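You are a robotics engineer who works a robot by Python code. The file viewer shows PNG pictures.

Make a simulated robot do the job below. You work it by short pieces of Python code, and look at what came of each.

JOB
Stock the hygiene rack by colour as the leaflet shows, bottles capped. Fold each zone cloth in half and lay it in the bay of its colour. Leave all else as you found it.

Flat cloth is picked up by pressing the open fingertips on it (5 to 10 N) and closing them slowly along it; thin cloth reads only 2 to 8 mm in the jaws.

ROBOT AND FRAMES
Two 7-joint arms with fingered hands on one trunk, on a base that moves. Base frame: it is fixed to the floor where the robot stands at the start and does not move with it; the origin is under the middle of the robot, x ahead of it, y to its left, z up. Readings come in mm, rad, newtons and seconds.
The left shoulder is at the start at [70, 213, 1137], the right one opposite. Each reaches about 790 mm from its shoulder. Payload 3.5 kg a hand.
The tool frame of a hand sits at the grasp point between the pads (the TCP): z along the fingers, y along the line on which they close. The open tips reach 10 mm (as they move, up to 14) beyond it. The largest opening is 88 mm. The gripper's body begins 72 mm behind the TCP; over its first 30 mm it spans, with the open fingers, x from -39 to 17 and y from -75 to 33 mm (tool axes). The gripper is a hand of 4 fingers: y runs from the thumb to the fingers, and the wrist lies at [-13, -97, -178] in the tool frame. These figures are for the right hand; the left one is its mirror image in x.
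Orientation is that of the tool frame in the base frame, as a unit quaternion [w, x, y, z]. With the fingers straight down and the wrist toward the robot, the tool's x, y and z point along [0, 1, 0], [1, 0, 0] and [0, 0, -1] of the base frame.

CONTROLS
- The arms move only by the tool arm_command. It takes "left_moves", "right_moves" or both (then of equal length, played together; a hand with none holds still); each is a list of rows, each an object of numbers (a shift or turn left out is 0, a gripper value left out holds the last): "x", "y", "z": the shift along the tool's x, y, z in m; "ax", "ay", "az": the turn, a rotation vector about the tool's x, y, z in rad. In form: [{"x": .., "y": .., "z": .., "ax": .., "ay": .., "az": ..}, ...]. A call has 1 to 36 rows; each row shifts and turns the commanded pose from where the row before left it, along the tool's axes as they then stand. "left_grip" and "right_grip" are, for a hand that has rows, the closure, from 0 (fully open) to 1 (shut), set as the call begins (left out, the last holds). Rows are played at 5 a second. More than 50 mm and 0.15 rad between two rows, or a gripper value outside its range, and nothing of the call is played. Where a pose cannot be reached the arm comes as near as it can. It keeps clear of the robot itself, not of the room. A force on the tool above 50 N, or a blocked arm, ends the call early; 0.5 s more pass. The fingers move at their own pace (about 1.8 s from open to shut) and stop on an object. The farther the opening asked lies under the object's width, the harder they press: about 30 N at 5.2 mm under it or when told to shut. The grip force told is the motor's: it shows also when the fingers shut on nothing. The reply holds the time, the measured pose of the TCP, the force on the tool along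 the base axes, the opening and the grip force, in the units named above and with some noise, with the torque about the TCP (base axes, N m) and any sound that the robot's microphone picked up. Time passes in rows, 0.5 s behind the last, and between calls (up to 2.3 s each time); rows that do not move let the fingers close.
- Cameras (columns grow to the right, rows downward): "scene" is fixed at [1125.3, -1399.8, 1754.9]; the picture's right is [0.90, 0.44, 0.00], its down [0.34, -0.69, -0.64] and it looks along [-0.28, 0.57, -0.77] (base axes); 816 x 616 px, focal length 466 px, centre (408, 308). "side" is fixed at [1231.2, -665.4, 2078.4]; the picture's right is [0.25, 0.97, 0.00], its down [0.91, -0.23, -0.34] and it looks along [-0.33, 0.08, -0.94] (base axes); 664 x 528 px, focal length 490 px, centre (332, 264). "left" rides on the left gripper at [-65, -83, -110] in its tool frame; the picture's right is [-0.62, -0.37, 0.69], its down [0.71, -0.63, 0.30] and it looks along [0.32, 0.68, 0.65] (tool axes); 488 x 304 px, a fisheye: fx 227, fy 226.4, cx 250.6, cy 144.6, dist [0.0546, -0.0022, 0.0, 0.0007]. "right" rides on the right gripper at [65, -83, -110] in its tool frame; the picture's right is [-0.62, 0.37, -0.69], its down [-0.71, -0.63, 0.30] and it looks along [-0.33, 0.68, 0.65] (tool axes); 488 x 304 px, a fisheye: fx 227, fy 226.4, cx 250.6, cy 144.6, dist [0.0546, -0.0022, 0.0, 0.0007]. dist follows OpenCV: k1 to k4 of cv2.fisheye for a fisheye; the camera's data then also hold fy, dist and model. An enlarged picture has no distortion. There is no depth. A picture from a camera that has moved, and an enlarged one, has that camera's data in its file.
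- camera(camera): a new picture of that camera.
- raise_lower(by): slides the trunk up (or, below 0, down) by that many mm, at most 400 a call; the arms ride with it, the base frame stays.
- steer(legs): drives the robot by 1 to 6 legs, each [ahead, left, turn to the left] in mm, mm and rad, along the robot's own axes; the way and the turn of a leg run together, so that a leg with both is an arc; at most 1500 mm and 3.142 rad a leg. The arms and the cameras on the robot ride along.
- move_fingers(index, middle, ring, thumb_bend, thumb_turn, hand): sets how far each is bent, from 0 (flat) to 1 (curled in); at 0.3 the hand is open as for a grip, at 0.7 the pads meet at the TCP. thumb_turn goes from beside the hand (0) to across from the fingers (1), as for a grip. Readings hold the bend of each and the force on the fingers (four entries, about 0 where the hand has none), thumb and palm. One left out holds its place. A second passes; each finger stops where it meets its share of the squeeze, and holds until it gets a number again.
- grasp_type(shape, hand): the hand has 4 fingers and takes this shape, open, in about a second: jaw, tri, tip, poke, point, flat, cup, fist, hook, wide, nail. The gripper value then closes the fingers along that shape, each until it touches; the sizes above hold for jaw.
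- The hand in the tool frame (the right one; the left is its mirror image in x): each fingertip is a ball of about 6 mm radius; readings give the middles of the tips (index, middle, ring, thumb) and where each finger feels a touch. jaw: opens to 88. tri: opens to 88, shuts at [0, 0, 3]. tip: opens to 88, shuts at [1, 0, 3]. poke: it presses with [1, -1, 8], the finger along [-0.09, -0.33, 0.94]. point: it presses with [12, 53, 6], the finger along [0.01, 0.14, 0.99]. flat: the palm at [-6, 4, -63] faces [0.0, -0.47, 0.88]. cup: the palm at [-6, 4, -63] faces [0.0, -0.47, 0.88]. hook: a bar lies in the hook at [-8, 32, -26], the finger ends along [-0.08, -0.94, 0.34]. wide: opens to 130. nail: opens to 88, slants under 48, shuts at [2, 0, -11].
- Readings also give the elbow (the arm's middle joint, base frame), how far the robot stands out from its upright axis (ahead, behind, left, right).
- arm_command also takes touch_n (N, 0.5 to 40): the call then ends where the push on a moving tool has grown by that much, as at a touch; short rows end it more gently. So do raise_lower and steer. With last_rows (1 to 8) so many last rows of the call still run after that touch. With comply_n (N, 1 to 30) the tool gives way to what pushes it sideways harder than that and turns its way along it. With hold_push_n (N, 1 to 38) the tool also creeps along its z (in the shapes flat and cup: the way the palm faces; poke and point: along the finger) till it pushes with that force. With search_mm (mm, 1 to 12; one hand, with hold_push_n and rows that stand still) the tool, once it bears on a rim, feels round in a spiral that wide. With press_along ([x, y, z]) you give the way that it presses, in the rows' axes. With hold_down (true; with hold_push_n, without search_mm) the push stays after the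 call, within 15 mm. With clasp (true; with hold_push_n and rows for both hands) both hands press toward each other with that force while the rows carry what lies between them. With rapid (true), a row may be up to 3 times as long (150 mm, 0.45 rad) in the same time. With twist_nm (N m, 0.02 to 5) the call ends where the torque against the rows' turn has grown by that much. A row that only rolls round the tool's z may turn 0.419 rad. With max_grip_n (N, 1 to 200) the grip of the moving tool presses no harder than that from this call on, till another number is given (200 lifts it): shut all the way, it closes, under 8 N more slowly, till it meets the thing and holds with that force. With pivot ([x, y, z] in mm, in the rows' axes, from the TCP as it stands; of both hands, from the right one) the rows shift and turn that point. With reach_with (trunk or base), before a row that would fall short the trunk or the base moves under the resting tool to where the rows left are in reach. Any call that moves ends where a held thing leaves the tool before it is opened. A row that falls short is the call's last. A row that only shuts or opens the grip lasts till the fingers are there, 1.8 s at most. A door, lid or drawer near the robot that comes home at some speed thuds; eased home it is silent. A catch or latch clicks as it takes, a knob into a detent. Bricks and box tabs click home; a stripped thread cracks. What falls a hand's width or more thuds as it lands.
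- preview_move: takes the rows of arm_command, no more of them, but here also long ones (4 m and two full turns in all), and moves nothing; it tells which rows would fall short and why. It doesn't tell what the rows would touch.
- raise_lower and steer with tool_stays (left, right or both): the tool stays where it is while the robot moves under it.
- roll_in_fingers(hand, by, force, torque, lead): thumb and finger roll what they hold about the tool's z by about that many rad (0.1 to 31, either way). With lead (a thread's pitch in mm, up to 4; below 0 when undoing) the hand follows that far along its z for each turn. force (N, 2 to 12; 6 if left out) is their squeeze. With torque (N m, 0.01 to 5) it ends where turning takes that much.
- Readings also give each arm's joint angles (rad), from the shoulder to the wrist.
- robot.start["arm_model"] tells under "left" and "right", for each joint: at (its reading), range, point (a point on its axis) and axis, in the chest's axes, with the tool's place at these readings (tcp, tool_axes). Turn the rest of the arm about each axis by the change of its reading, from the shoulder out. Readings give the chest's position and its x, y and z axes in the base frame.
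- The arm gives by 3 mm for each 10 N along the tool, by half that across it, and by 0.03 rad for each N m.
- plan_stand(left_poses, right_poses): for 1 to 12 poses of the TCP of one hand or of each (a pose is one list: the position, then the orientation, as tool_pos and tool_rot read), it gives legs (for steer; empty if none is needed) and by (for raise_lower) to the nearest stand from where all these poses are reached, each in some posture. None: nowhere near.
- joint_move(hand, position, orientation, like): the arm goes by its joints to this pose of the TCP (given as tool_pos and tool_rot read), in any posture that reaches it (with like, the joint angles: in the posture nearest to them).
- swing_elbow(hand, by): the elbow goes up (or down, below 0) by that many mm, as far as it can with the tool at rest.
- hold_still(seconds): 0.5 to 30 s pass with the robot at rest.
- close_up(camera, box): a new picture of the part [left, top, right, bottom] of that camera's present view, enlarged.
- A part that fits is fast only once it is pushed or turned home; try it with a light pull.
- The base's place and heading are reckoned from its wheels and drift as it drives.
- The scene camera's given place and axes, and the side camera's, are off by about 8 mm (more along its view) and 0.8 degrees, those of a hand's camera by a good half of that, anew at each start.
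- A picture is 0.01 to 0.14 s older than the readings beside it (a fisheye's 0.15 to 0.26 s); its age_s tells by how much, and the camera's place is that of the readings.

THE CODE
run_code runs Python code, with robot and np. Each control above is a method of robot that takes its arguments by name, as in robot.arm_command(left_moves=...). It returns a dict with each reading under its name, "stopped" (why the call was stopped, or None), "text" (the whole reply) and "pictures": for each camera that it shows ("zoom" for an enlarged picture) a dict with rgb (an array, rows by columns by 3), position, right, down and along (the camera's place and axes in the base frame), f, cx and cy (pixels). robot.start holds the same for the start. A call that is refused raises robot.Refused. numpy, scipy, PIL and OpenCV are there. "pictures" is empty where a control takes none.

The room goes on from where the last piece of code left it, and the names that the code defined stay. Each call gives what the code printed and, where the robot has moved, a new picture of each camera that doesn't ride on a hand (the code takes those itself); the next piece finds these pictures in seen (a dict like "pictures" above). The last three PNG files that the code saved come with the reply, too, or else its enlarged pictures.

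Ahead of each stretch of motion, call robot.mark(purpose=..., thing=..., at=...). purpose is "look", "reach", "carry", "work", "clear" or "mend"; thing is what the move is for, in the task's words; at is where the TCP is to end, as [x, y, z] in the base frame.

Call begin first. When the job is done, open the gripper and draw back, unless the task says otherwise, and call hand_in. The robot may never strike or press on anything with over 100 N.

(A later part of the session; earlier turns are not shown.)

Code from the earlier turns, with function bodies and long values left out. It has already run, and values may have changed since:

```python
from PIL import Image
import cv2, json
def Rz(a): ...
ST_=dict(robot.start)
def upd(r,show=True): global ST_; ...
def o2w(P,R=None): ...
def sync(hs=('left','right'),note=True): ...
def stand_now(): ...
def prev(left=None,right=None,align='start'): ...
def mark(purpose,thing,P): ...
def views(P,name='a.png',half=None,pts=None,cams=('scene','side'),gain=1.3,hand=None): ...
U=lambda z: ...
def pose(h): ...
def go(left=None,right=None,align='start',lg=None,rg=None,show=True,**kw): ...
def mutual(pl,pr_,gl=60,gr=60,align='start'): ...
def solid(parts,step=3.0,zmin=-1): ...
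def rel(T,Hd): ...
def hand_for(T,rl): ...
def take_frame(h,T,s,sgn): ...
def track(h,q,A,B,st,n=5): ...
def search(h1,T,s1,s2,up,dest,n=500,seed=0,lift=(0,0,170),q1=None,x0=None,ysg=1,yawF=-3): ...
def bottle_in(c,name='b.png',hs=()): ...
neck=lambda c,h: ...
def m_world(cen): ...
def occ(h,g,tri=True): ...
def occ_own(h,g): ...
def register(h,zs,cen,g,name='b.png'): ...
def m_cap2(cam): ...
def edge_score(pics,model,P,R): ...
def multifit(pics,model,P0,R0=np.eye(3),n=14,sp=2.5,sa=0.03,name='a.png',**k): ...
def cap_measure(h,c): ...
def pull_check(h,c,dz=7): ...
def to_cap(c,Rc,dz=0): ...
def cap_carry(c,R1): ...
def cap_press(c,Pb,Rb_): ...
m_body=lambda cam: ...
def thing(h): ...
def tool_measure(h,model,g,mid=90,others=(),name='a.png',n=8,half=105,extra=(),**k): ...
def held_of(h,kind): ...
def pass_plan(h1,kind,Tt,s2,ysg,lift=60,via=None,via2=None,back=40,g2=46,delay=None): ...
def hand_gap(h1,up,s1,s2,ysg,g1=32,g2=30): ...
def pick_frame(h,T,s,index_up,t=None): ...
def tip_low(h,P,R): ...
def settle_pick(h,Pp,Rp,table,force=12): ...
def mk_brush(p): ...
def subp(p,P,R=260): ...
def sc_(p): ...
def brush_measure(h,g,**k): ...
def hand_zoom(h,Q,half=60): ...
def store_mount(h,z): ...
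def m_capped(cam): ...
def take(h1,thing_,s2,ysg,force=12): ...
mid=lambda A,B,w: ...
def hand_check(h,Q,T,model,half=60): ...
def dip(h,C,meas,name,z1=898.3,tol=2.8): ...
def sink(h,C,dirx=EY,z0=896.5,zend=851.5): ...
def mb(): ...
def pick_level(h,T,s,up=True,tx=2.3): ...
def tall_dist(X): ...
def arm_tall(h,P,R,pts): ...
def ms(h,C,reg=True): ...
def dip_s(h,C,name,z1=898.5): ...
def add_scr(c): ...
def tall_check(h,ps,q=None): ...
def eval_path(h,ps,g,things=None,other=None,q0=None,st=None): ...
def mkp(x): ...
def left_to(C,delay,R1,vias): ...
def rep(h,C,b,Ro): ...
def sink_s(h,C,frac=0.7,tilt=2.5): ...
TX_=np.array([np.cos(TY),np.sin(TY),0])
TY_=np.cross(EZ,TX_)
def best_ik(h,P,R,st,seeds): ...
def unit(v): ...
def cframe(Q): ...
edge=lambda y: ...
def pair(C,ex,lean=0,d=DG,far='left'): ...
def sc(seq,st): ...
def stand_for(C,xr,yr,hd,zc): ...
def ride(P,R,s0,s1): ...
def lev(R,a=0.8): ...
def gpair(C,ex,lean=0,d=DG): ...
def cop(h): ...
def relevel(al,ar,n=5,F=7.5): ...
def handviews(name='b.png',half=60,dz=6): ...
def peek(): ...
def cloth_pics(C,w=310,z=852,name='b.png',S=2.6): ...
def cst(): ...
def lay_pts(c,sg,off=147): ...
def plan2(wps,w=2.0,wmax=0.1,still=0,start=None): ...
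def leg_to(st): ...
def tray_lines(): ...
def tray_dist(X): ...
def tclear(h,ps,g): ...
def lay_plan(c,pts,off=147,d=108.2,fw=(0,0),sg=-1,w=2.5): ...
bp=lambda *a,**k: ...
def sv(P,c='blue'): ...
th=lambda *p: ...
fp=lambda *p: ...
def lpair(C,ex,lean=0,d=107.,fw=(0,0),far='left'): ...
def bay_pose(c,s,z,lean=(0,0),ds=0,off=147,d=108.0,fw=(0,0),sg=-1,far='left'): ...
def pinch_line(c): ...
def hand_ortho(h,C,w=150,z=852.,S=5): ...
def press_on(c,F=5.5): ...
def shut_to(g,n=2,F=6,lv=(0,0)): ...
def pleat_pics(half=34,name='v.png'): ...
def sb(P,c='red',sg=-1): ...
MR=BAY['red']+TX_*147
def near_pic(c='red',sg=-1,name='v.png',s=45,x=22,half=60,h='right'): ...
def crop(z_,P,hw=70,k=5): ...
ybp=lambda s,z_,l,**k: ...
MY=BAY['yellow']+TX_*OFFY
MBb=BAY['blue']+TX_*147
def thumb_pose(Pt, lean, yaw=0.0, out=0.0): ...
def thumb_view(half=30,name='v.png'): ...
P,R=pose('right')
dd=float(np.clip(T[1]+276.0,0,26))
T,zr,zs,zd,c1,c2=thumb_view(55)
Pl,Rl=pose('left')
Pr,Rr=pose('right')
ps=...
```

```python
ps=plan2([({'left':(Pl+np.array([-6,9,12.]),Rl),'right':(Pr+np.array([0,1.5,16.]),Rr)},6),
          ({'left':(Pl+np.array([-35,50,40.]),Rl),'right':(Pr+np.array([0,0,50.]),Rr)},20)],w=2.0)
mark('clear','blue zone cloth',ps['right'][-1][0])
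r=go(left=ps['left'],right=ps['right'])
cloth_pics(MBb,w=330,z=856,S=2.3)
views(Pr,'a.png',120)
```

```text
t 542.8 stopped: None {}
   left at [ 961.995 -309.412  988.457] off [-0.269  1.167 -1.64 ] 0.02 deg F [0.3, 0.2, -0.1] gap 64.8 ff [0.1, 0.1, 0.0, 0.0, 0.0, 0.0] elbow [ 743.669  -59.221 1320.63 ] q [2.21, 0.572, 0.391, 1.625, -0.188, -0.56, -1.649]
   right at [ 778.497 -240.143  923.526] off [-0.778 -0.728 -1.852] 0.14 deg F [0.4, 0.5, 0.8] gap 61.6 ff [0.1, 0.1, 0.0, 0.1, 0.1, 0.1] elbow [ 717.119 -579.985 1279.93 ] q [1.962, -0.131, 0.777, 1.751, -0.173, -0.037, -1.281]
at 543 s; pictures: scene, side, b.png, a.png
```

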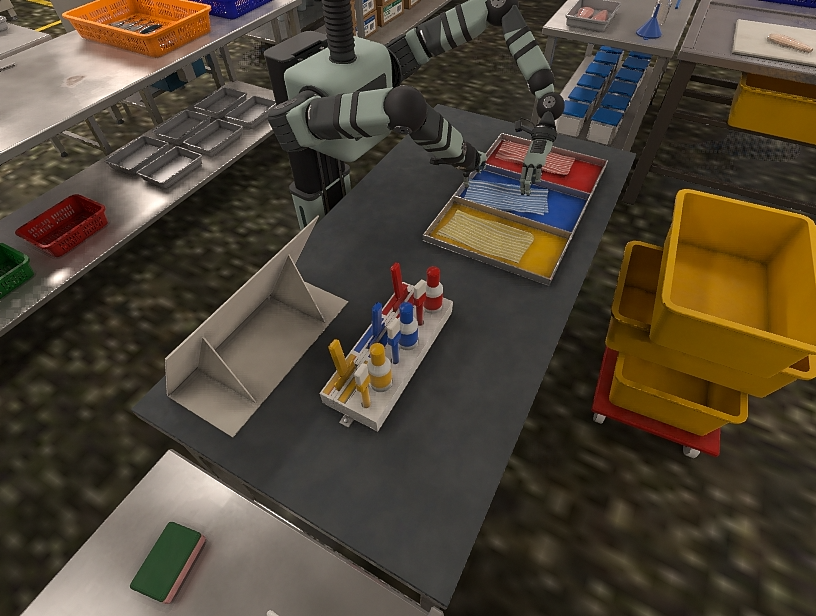

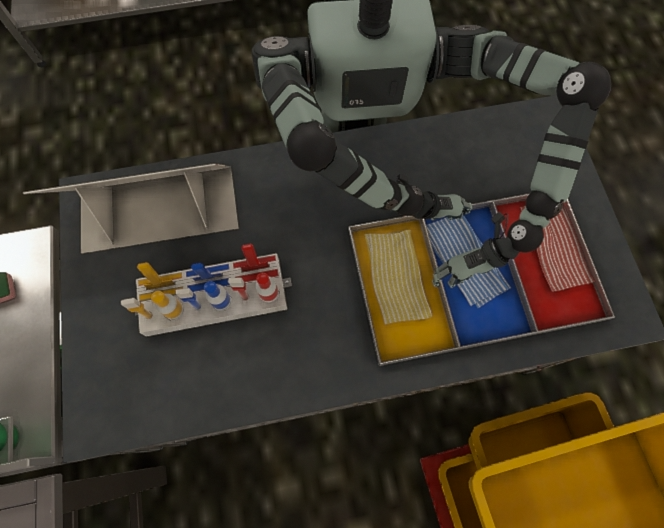

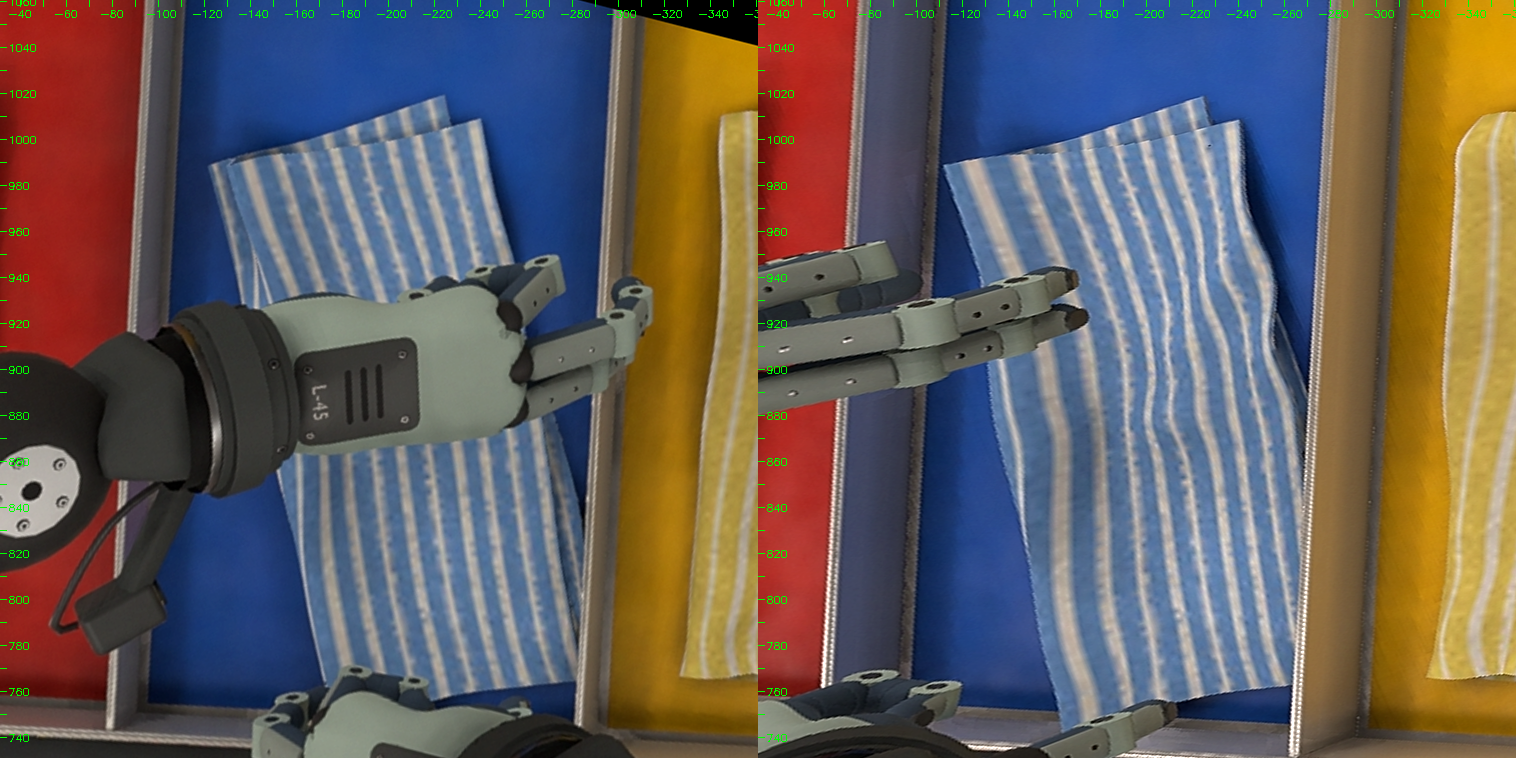

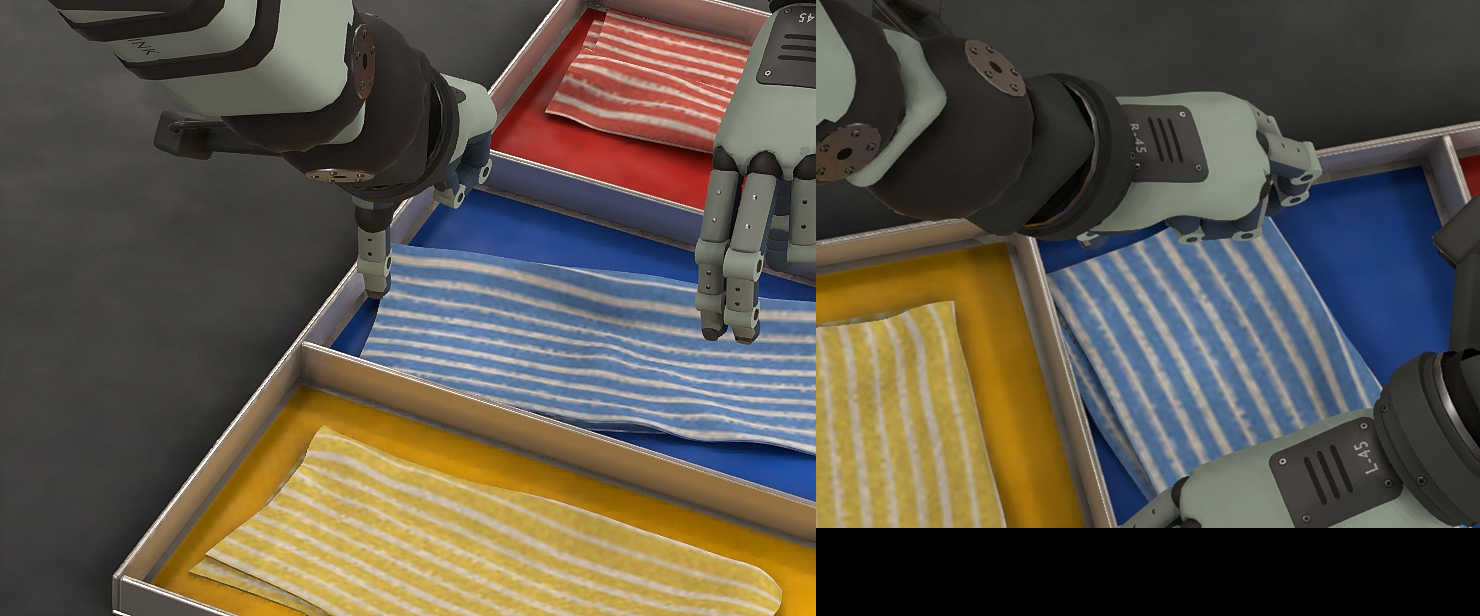

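```python
Pl1,_=pose('left'); Pr1,_=pose('right')
ps=plan2([({'left':(np.array([850,-130,1050.]),Rl),'right':(np.array([700,-300,1030.]),Rr)},35)],w=2.0,still=1)
for h in ('left','right'):
    print('  ',h,eval_path(h,ps[h],88),tclear(h,ps[h],88))
mutual(ps['left'],ps['right'],88,88)
_=prev(**ps)
```

```text
left {'e': np.float64(0.08009652446516183), 'q2': np.float64(0.5788750776910342), 'q4': np.float64(1.9765324528242054), 'stand': np.float64(607.6281067348908), 'tall': np.float64(379.71044763620387), 'thing': 1000000000.0, 'lim': np.float64(0.029999999999999805), 'dq': np.float64(3.137394076590512), 'q': array([ 2.937,  0.785, -0.349,  1.977, -0.235, -0.835, -1.897])} (107.3, 975.1)
   right {'e': np.float64(0.09153602982938779), 'q2': np.float64(-0.11070767072705706), 'q4': np.float64(2.2450873407706813), 'stand': np.float64(309.79682648883346), 'tall': np.float64(258.8359234695685), 'thing': 1000000000.0, 'lim': np.float64(0.2681826592293186), 'dq': np.float64(1.4759621177626772), 'q': array([ 2.343,  0.151,  0.859,  2.245, -0.132,  0.01 , -1.164])} (32.2, 908.2)
hand to hand (79, 0)
preview: every row is in reach
left
at 543 s; pictures: scene, side
```

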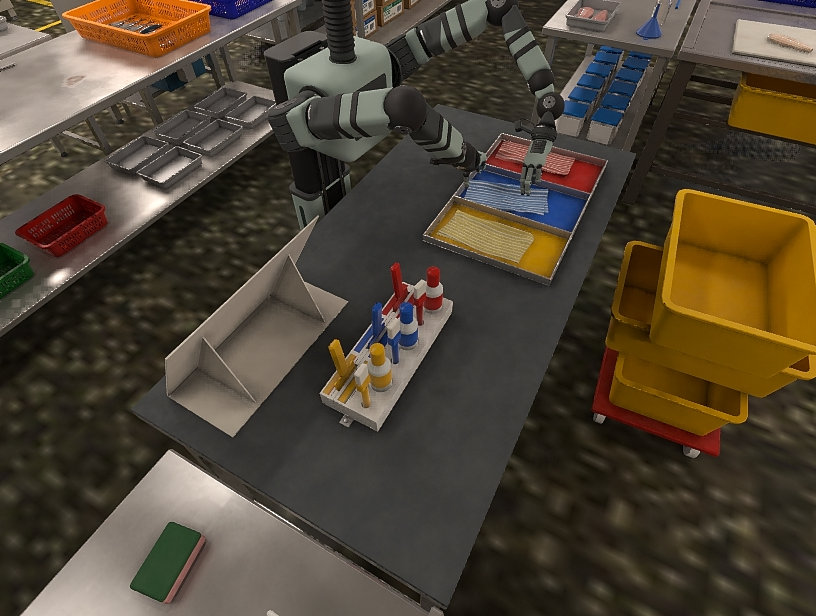

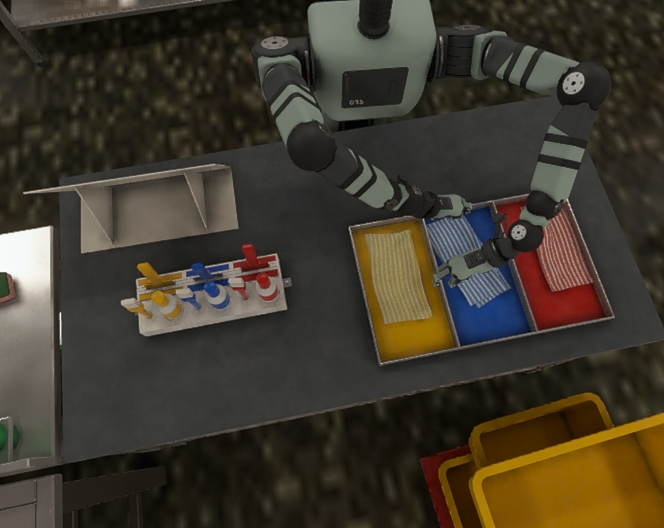

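```python
for Pt,yaw,tilt in [((800,-90,1040),0.5,0.0),((800,-90,1040),0.8,0.0),((780,-60,1030),0.9,0.0),((760,-80,1020),1.0,0.0),((820,-150,1030),0.6,0.0)]:
    Rt=Rz(yaw)@Rl
    ps=plan2([({'left':(np.array(Pt,float),Rt),'right':(np.array([690,-330,1020.]),Rz(-0.3)@Rr)},35)],w=2.0,still=1)
    print(Pt,yaw,len(ps['left']))
    for h in ('left','right'):
        e=eval_path(h,ps[h],88); print('  ',h,{k:np.round(v,2) for k,v in e.items()},tclear(h,ps[h],88))
    mutual(ps['left'],ps['right'],88,88)
```

```text
(800, -90, 1040) 0.5 11
   left {'e': np.float64(0.11), 'q2': np.float64(0.43), 'q4': np.float64(2.3), 'stand': np.float64(607.63), 'tall': np.float64(379.72), 'thing': np.float64(1000000000.0), 'lim': np.float64(0.03), 'dq': np.float64(5.1), 'q': array([ 2.94,  0.43, -0.93,  2.3 , -0.79, -0.42, -1.69])} (106.9, 974.5)
   right {'e': np.float64(0.12), 'q2': np.float64(-0.11), 'q4': np.float64(2.46), 'stand': np.float64(309.8), 'tall': np.float64(258.34), 'thing': np.float64(1000000000.0), 'lim': np.float64(0.06), 'dq': np.float64(2.41), 'q': array([ 2.4 ,  0.19,  0.85,  2.46, -0.03,  0.36, -0.95])} (31.4, 907.4)
hand to hand (78, 0)
(800, -90, 1040) 0.8 12
   left {'e': np.float64(0.11), 'q2': np.float64(0.34), 'q4': np.float64(2.45), 'stand': np.float64(607.63), 'tall': np.float64(379.01), 'thing': np.float64(1000000000.0), 'lim': np.float64(0.03), 'dq': np.float64(5.66), 'q': array([ 2.94,  0.34, -0.98,  2.45, -0.81, -0.16, -1.54])} (106.5, 974.3)
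   right {'e': np.float64(0.1), 'q2': np.float64(-0.11), 'q4': np.float64(2.46), 'stand': np.float64(309.8), 'tall': np.float64(258.24), 'thing': np.float64(1000000000.0), 'lim': np.float64(0.06), 'dq': np.float64(2.41), 'q': array([ 2.4 ,  0.19,  0.85,  2.46, -0.03,  0.36, -0.95])} (31.0, 907.0)
hand to hand (76, 1)
(780, -60, 1030) 0.9 13
   left {'e': np.float64(0.11), 'q2': np.float64(0.37), 'q4': np.float64(2.48), 'stand': np.float64(607.63), 'tall': np.float64(379.06), 'thing': np.float64(1000000000.0), 'lim': np.float64(0.03), 'dq': np.float64(5.82), 'q': array([ 2.94,  0.37, -1.14,  2.48, -0.85, -0.14, -1.61])} (106.1, 973.9)
   right {'e': np.float64(0.08), 'q2': np.float64(-0.11), 'q4': np.float64(2.46), 'stand': np.float64(309.8), 'tall': np.float64(258.16), 'thing': np.float64(1000000000.0), 'lim': np.float64(0.06), 'dq': np.float64(2.41), 'q': array([ 2.4 ,  0.19,  0.85,  2.46, -0.03,  0.36, -0.95])} (30.7, 906.7)
hand to hand (74, 1)
(760, -80, 1020) 1.0 14
   left {'e': np.float64(45.14), 'q2': np.float64(0.41), 'q4': np.float64(2.48), 'stand': np.float64(607.63), 'tall': np.float64(377.96), 'thing': np.float64(1000000000.0), 'lim': np.float64(0.03), 'dq': np.float64(5.87), 'q': array([ 2.94,  0.41, -1.11,  2.48, -0.81, -0.1 , -1.56])} (105.4, 973.5)
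   right {'e': np.float64(0.07), 'q2': np.float64(-0.11), 'q4': np.float64(2.46), 'stand': np.float64(309.8), 'tall': np.float64(258.09), 'thing': np.float64(1000000000.0), 'lim': np.float64(0.06), 'dq': np.float64(2.41), 'q': array([ 2.4 ,  0.19,  0.85,  2.46, -0.03,  0.36, -0.95])} (30.5, 906.5)
hand to hand (71, 1)
(820, -150, 1030) 0.6 10
   left {'e': np.float64(0.11), 'q2': np.float64(0.44), 'q4': np.float64(2.42), 'stand': np.float64(607.63), 'tall': np.float64(378.49), 'thing': np.float64(1000000000.0), 'lim': np.float64(0.03), 'dq': np.float64(4.9), 'q': array([ 2.94,  0.44, -0.66,  2.42, -0.6 , -0.14, -1.55])} (106.3, 974.3)
   right {'e': np.float64(0.02), 'q2': np.float64(-0.11), 'q4': np.float64(2.46), 'stand': np.float64(309.8), 'tall': np.float64(258.48), 'thing': np.float64(1000000000.0), 'lim': np.float64(0.06), 'dq': np.float64(2.41), 'q': array([ 2.4 ,  0.19,  0.85,  2.46, -0.03,  0.36, -0.95])} (31.8, 907.8)
hand to hand (75, 1)
at 543 s; pictures: none, as the robot has not moved
```

```python
ps=plan2([({'left':(np.array([920,-245,1030.]),Rl),'right':(np.array([745,-275,1005.]),Rr)},30)],w=2.0)
for h in ('left','right'):
    e=eval_path(h,ps[h],88); print('  ',h,{k:np.round(v,2) for k,v in e.items()},tclear(h,ps[h],88))
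d=mutual(ps['left'],ps['right'],88,88)
assert d>40
mark('clear','blue zone cloth',ps['right'][-1][0])
r=go(left=ps['left'],right=ps['right'],lg=0,rg=0)
assert r['stopped'] is None
s0=stand_now(); back=Rz(s0[2])@np.array([-280.,0,0])
mark('clear','zone cloths',pose('right')[0]+back)
r=upd(robot.steer(legs=[[-280.,0.,0.]])); sync()
print(r['stopped'],stand_now(),pose('left')[0],pose('right')[0],ST_['left_finger_gap'],ST_['right_finger_gap'])
cloth_pics(MBb,w=330,z=856,S=2.3,name='b.png')
cloth_pics(MR,w=330,z=856,S=2.3,name='c.png')
cloth_pics(MY,w=330,z=856,S=2.3,name='d.png')
```

```text
left {'e': np.float64(0.02), 'q2': np.float64(0.57), 'q4': np.float64(1.82), 'stand': np.float64(607.63), 'tall': np.float64(377.69), 'thing': np.float64(1000000000.0), 'lim': np.float64(0.48), 'dq': np.float64(1.01), 'q': array([ 2.48,  0.72,  0.22,  1.82, -0.13, -0.64, -1.73])} (106.8, 975.5)
   right {'e': np.float64(0.1), 'q2': np.float64(-0.11), 'q4': np.float64(2.03), 'stand': np.float64(309.8), 'tall': np.float64(259.32), 'thing': np.float64(1000000000.0), 'lim': np.float64(0.29), 'dq': np.float64(0.93), 'q': array([ 2.22,  0.05,  0.84,  2.03, -0.14, -0.05, -1.19])} (33.6, 909.6)
hand to hand (78, 0)
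t 544.6 stopped: None {}
   left at [ 920.031 -244.95  1029.848] off [ 0.09   0.142 -0.435] 0.05 deg F [0.5, -0.1, -0.2] gap 82.4 ff [0.0, 0.0, 0.0, 0.0, 0.0, 0.0] elbow [ 687.659   -6.348 1354.03 ] q [2.508, 0.73, 0.202, 1.827, -0.138, -0.641, -1.73]
   right at [ 744.852 -275.181 1004.748] off [-0.425 -0.516 -0.72 ] 0.16 deg F [0.5, -0.5, 0.7] gap 87.7 ff [0.1, 0.0, 0.0, 0.0, 0.0, 0.0] elbow [ 679.356 -620.607 1354.03 ] q [2.225, 0.035, 0.843, 2.026, -0.15, -0.049, -1.187]
t 547.0 stopped: None
  l [633.4, -199.3, 1031.6] F [0.6, 0.5, 0.5] gap 82.4 grip 0.1 ff [0.0, 0.0, 0.0, 0.0, 0.0, 0.1] q [2.512, 0.731, 0.201, 1.833, -0.136, -0.639, -1.731]
  r [456.7, -227.6, 1002.4] F [0.4, -0.4, -0.6] gap 87.7 grip 0.0 ff [0.1, 0.0, 0.0, 0.1, 0.0, 0.0] q [2.225, 0.035, 0.843, 2.03, -0.15, -0.045, -1.189]
None (np.float64(127.41160978302977), np.float64(-324.3347105895544), np.float64(-0.16414305424938516), np.float64(1188.8301771402676)) [ 644.066 -201.098 1031.679] [ 467.368 -232.839 1004.733] 82.4 87.7
at 547 s; pictures: scene, side, b.png, c.png, d.png
```

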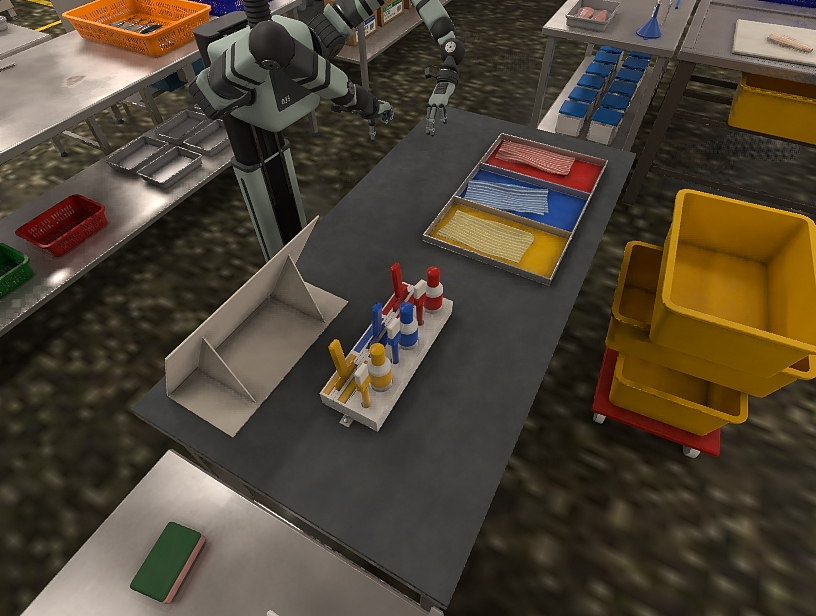

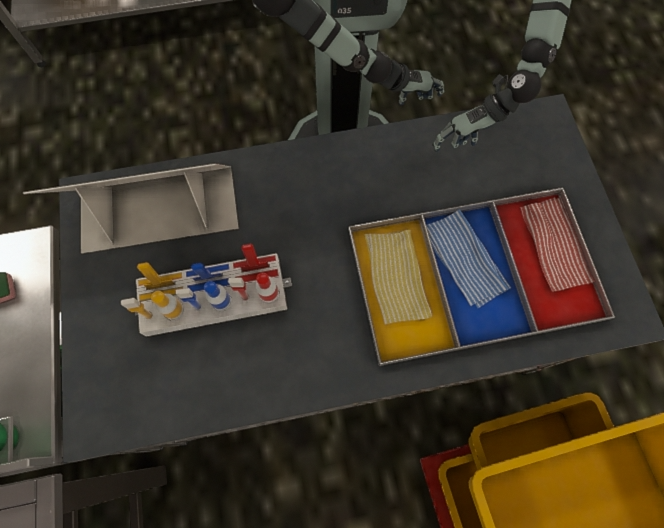

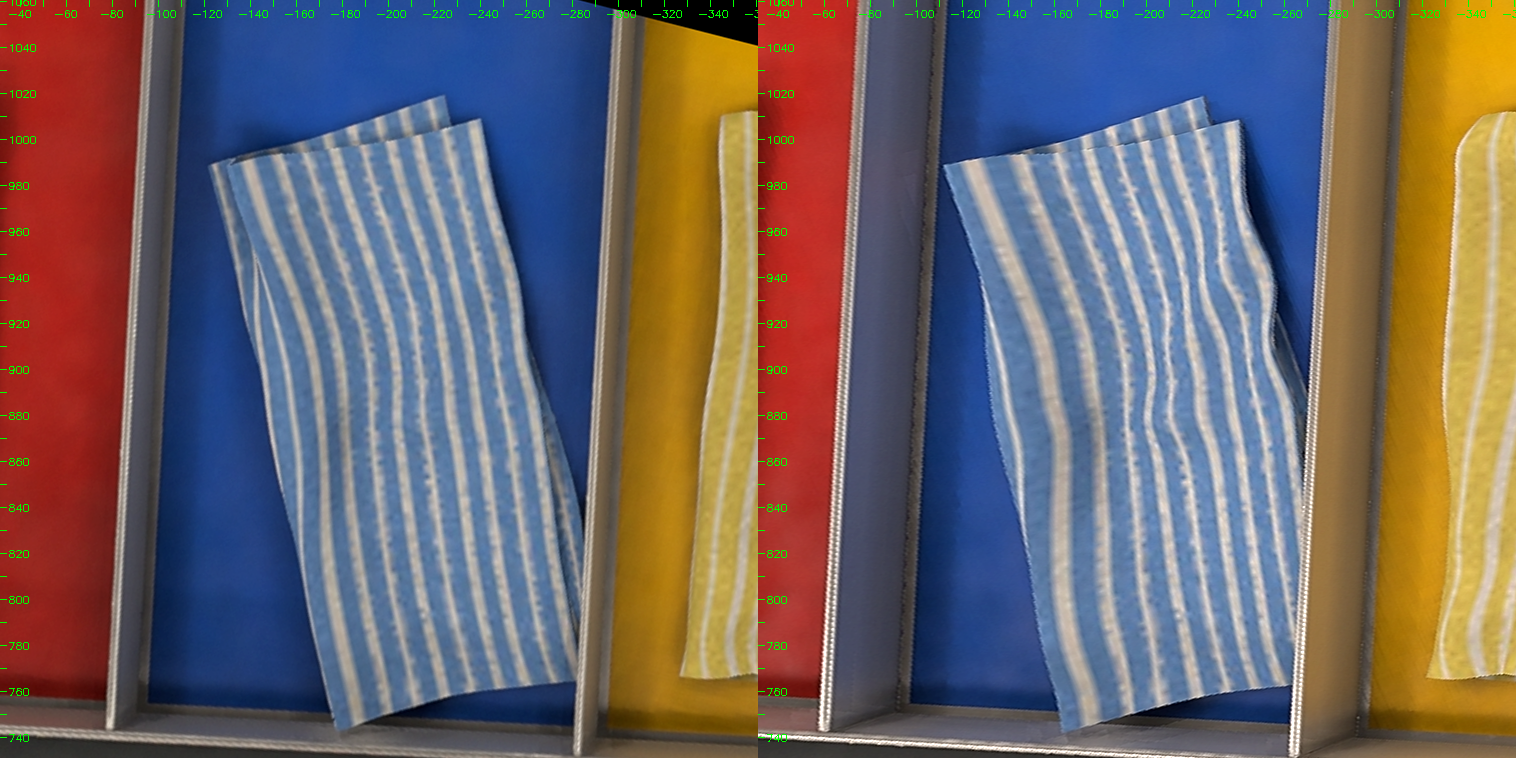

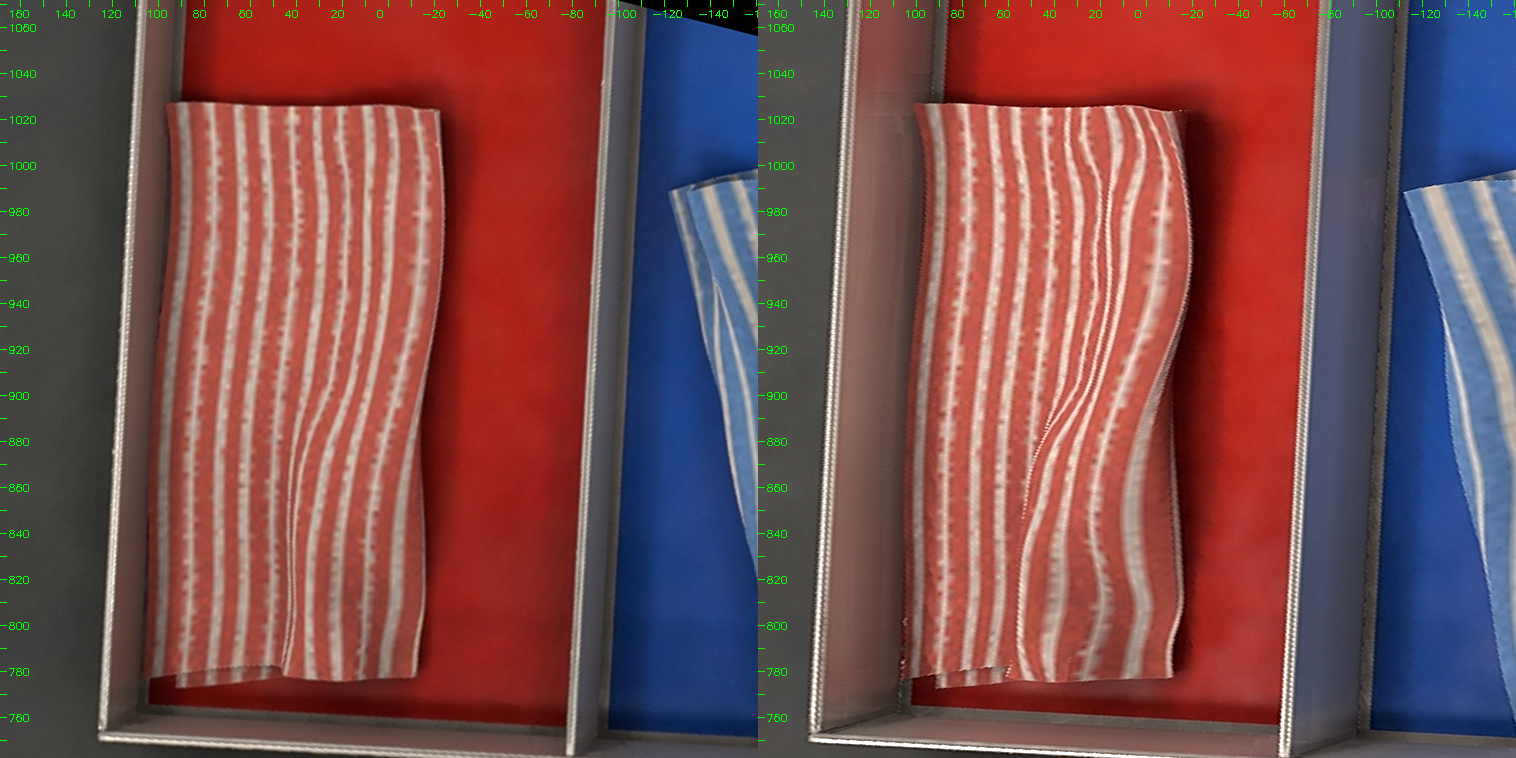

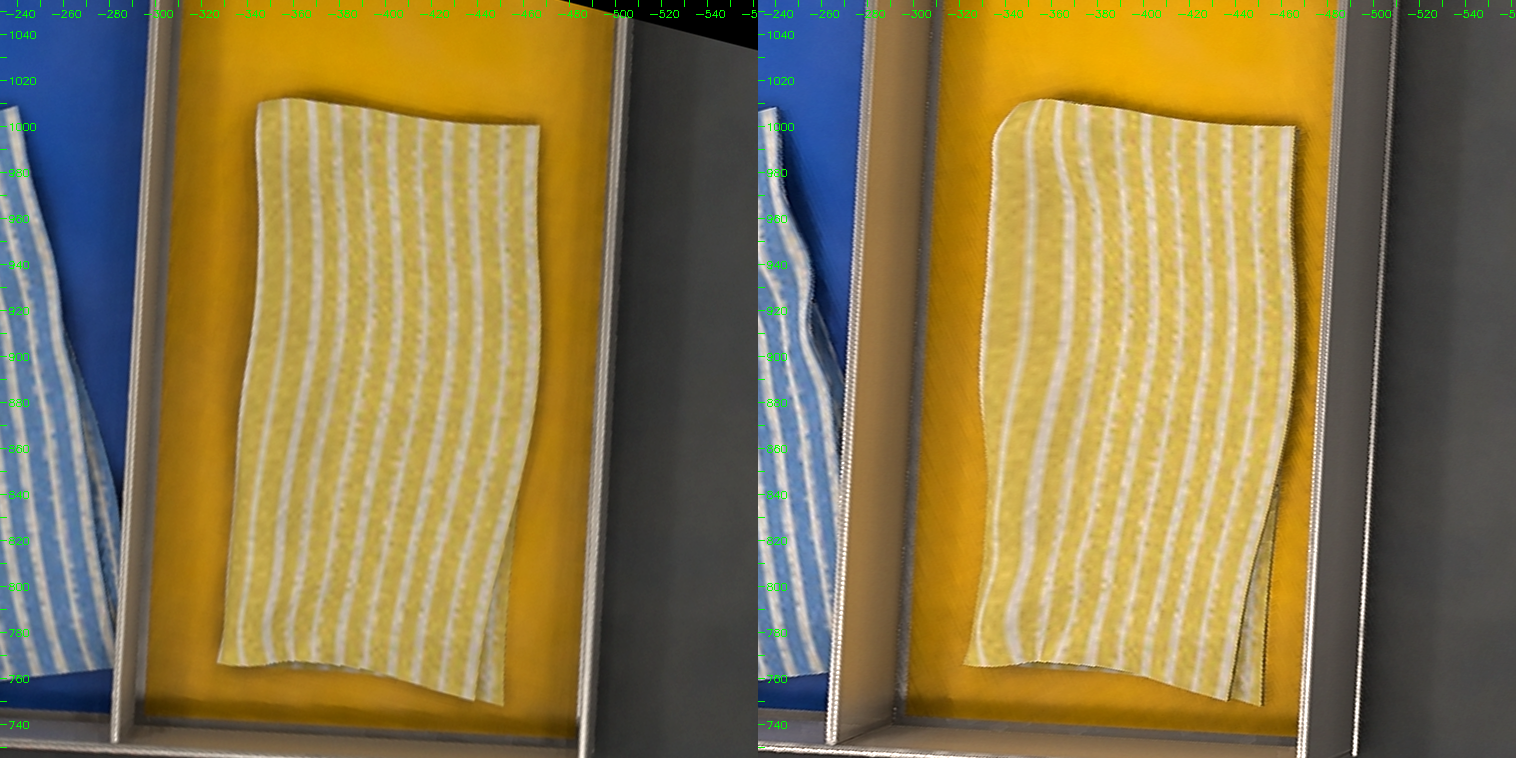

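```python
z1=robot.close_up(camera='scene',box=[295,250,485,440])['pictures']['zoom']['rgb']
z2=robot.close_up(camera='side',box=[110,210,310,370])['pictures']['zoom']['rgb']
H=max(z1.shape[0],z2.shape[0])
pad=lambda im:cv2.copyMakeBorder(np.clip(im*1.2,0,255).astype(np.uint8),0,H-im.shape[0],0,0,cv2.BORDER_CONSTANT)
Image.fromarray(np.hstack([pad(z1),pad(z2)])).save('a.png')
s0=robot.start['pictures']
a0,a1=s0['scene']['rgb'],robot.camera(camera='scene')['pictures']['scene']['rgb']
Image.fromarray(np.hstack([a0,a1]).astype(np.uint8)).save('b.png')
b0,b1=s0['side']['rgb'],robot.camera(camera='side')['pictures']['side']['rgb']
Image.fromarray(np.hstack([b0,b1]).astype(np.uint8)).save('c.png')
import os,glob
print([ (f,os.path.getsize(f)) for f in glob.glob('*.png')])
```

```text
[('a.png', 1046072), ('c.png', 861552), ('v.png', 964054), ('d.png', 1363301), ('b.png', 1459975)]
at 547 s; pictures: a.png, b.png, c.png
```

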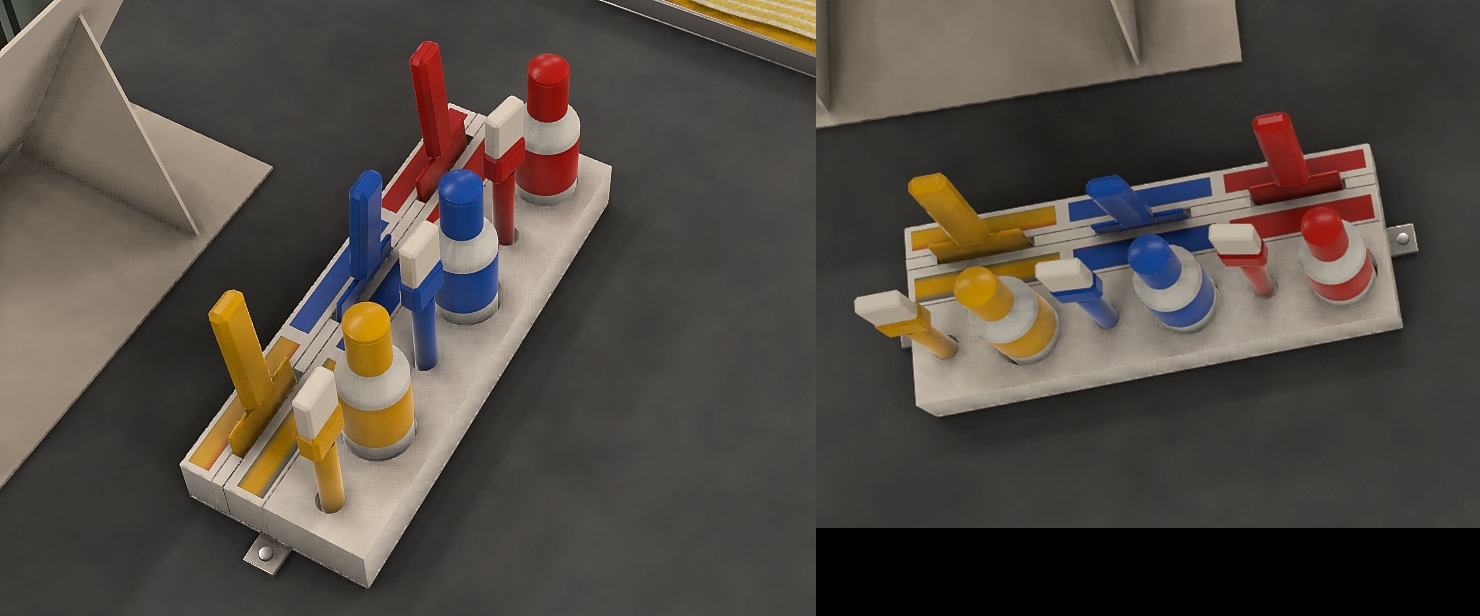

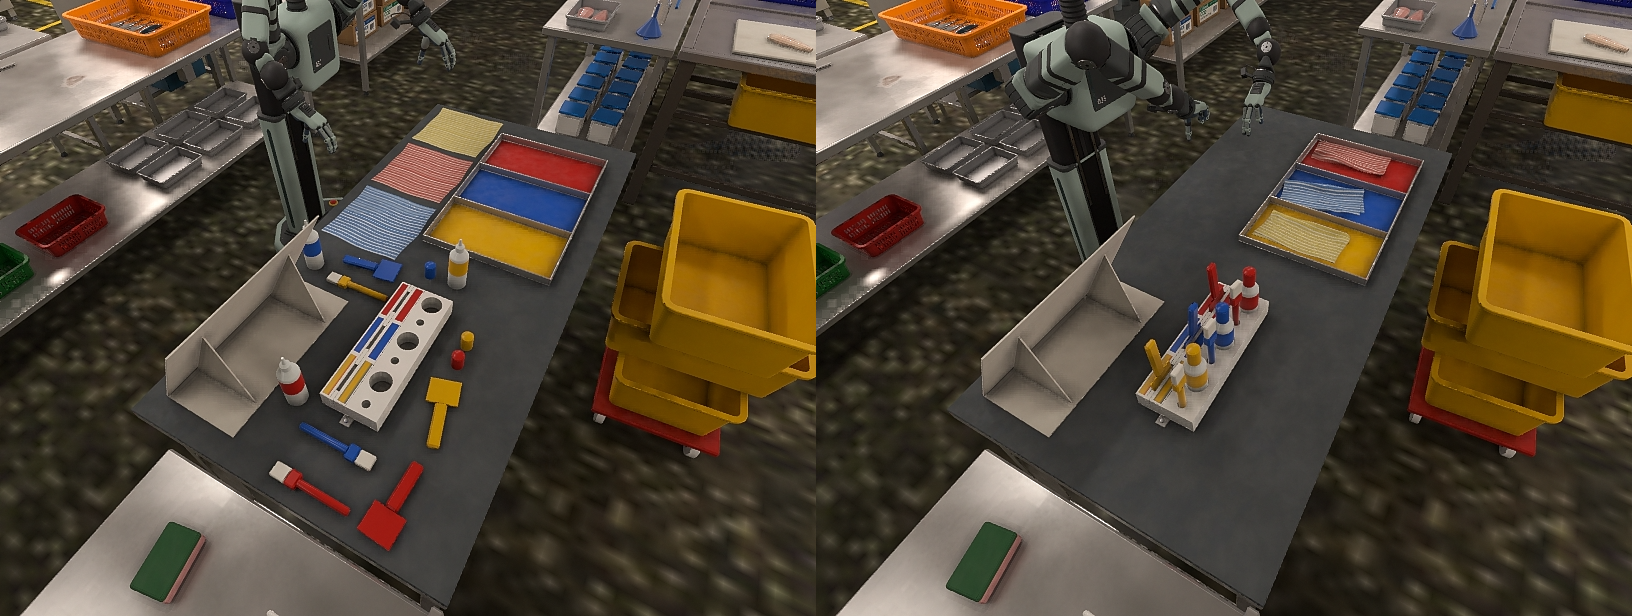

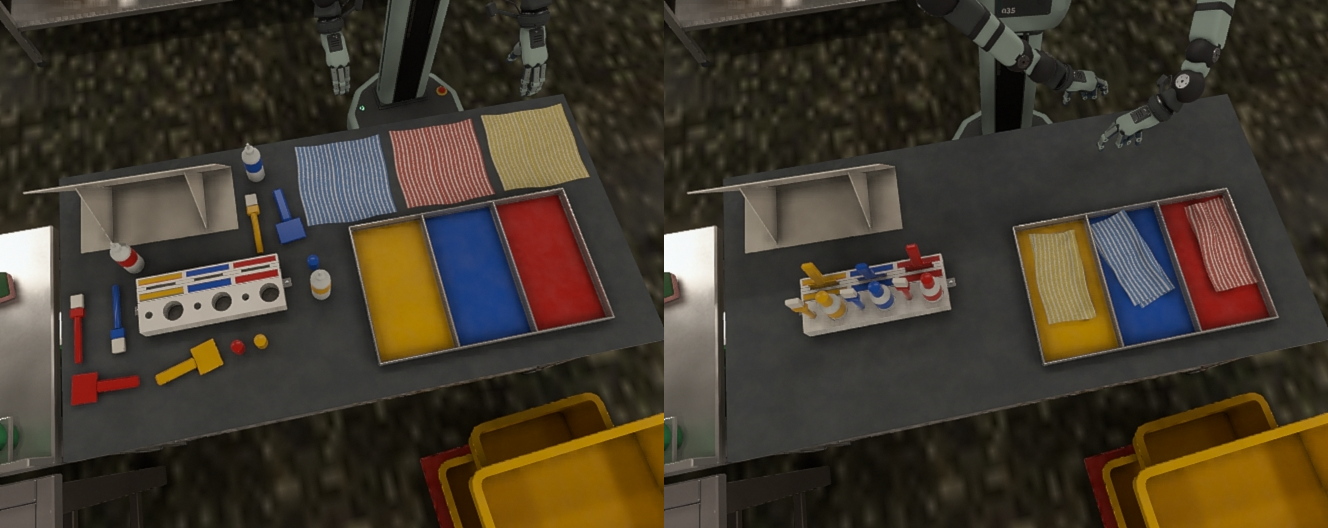

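Request:
hand_in()

```text
Handed in.
```

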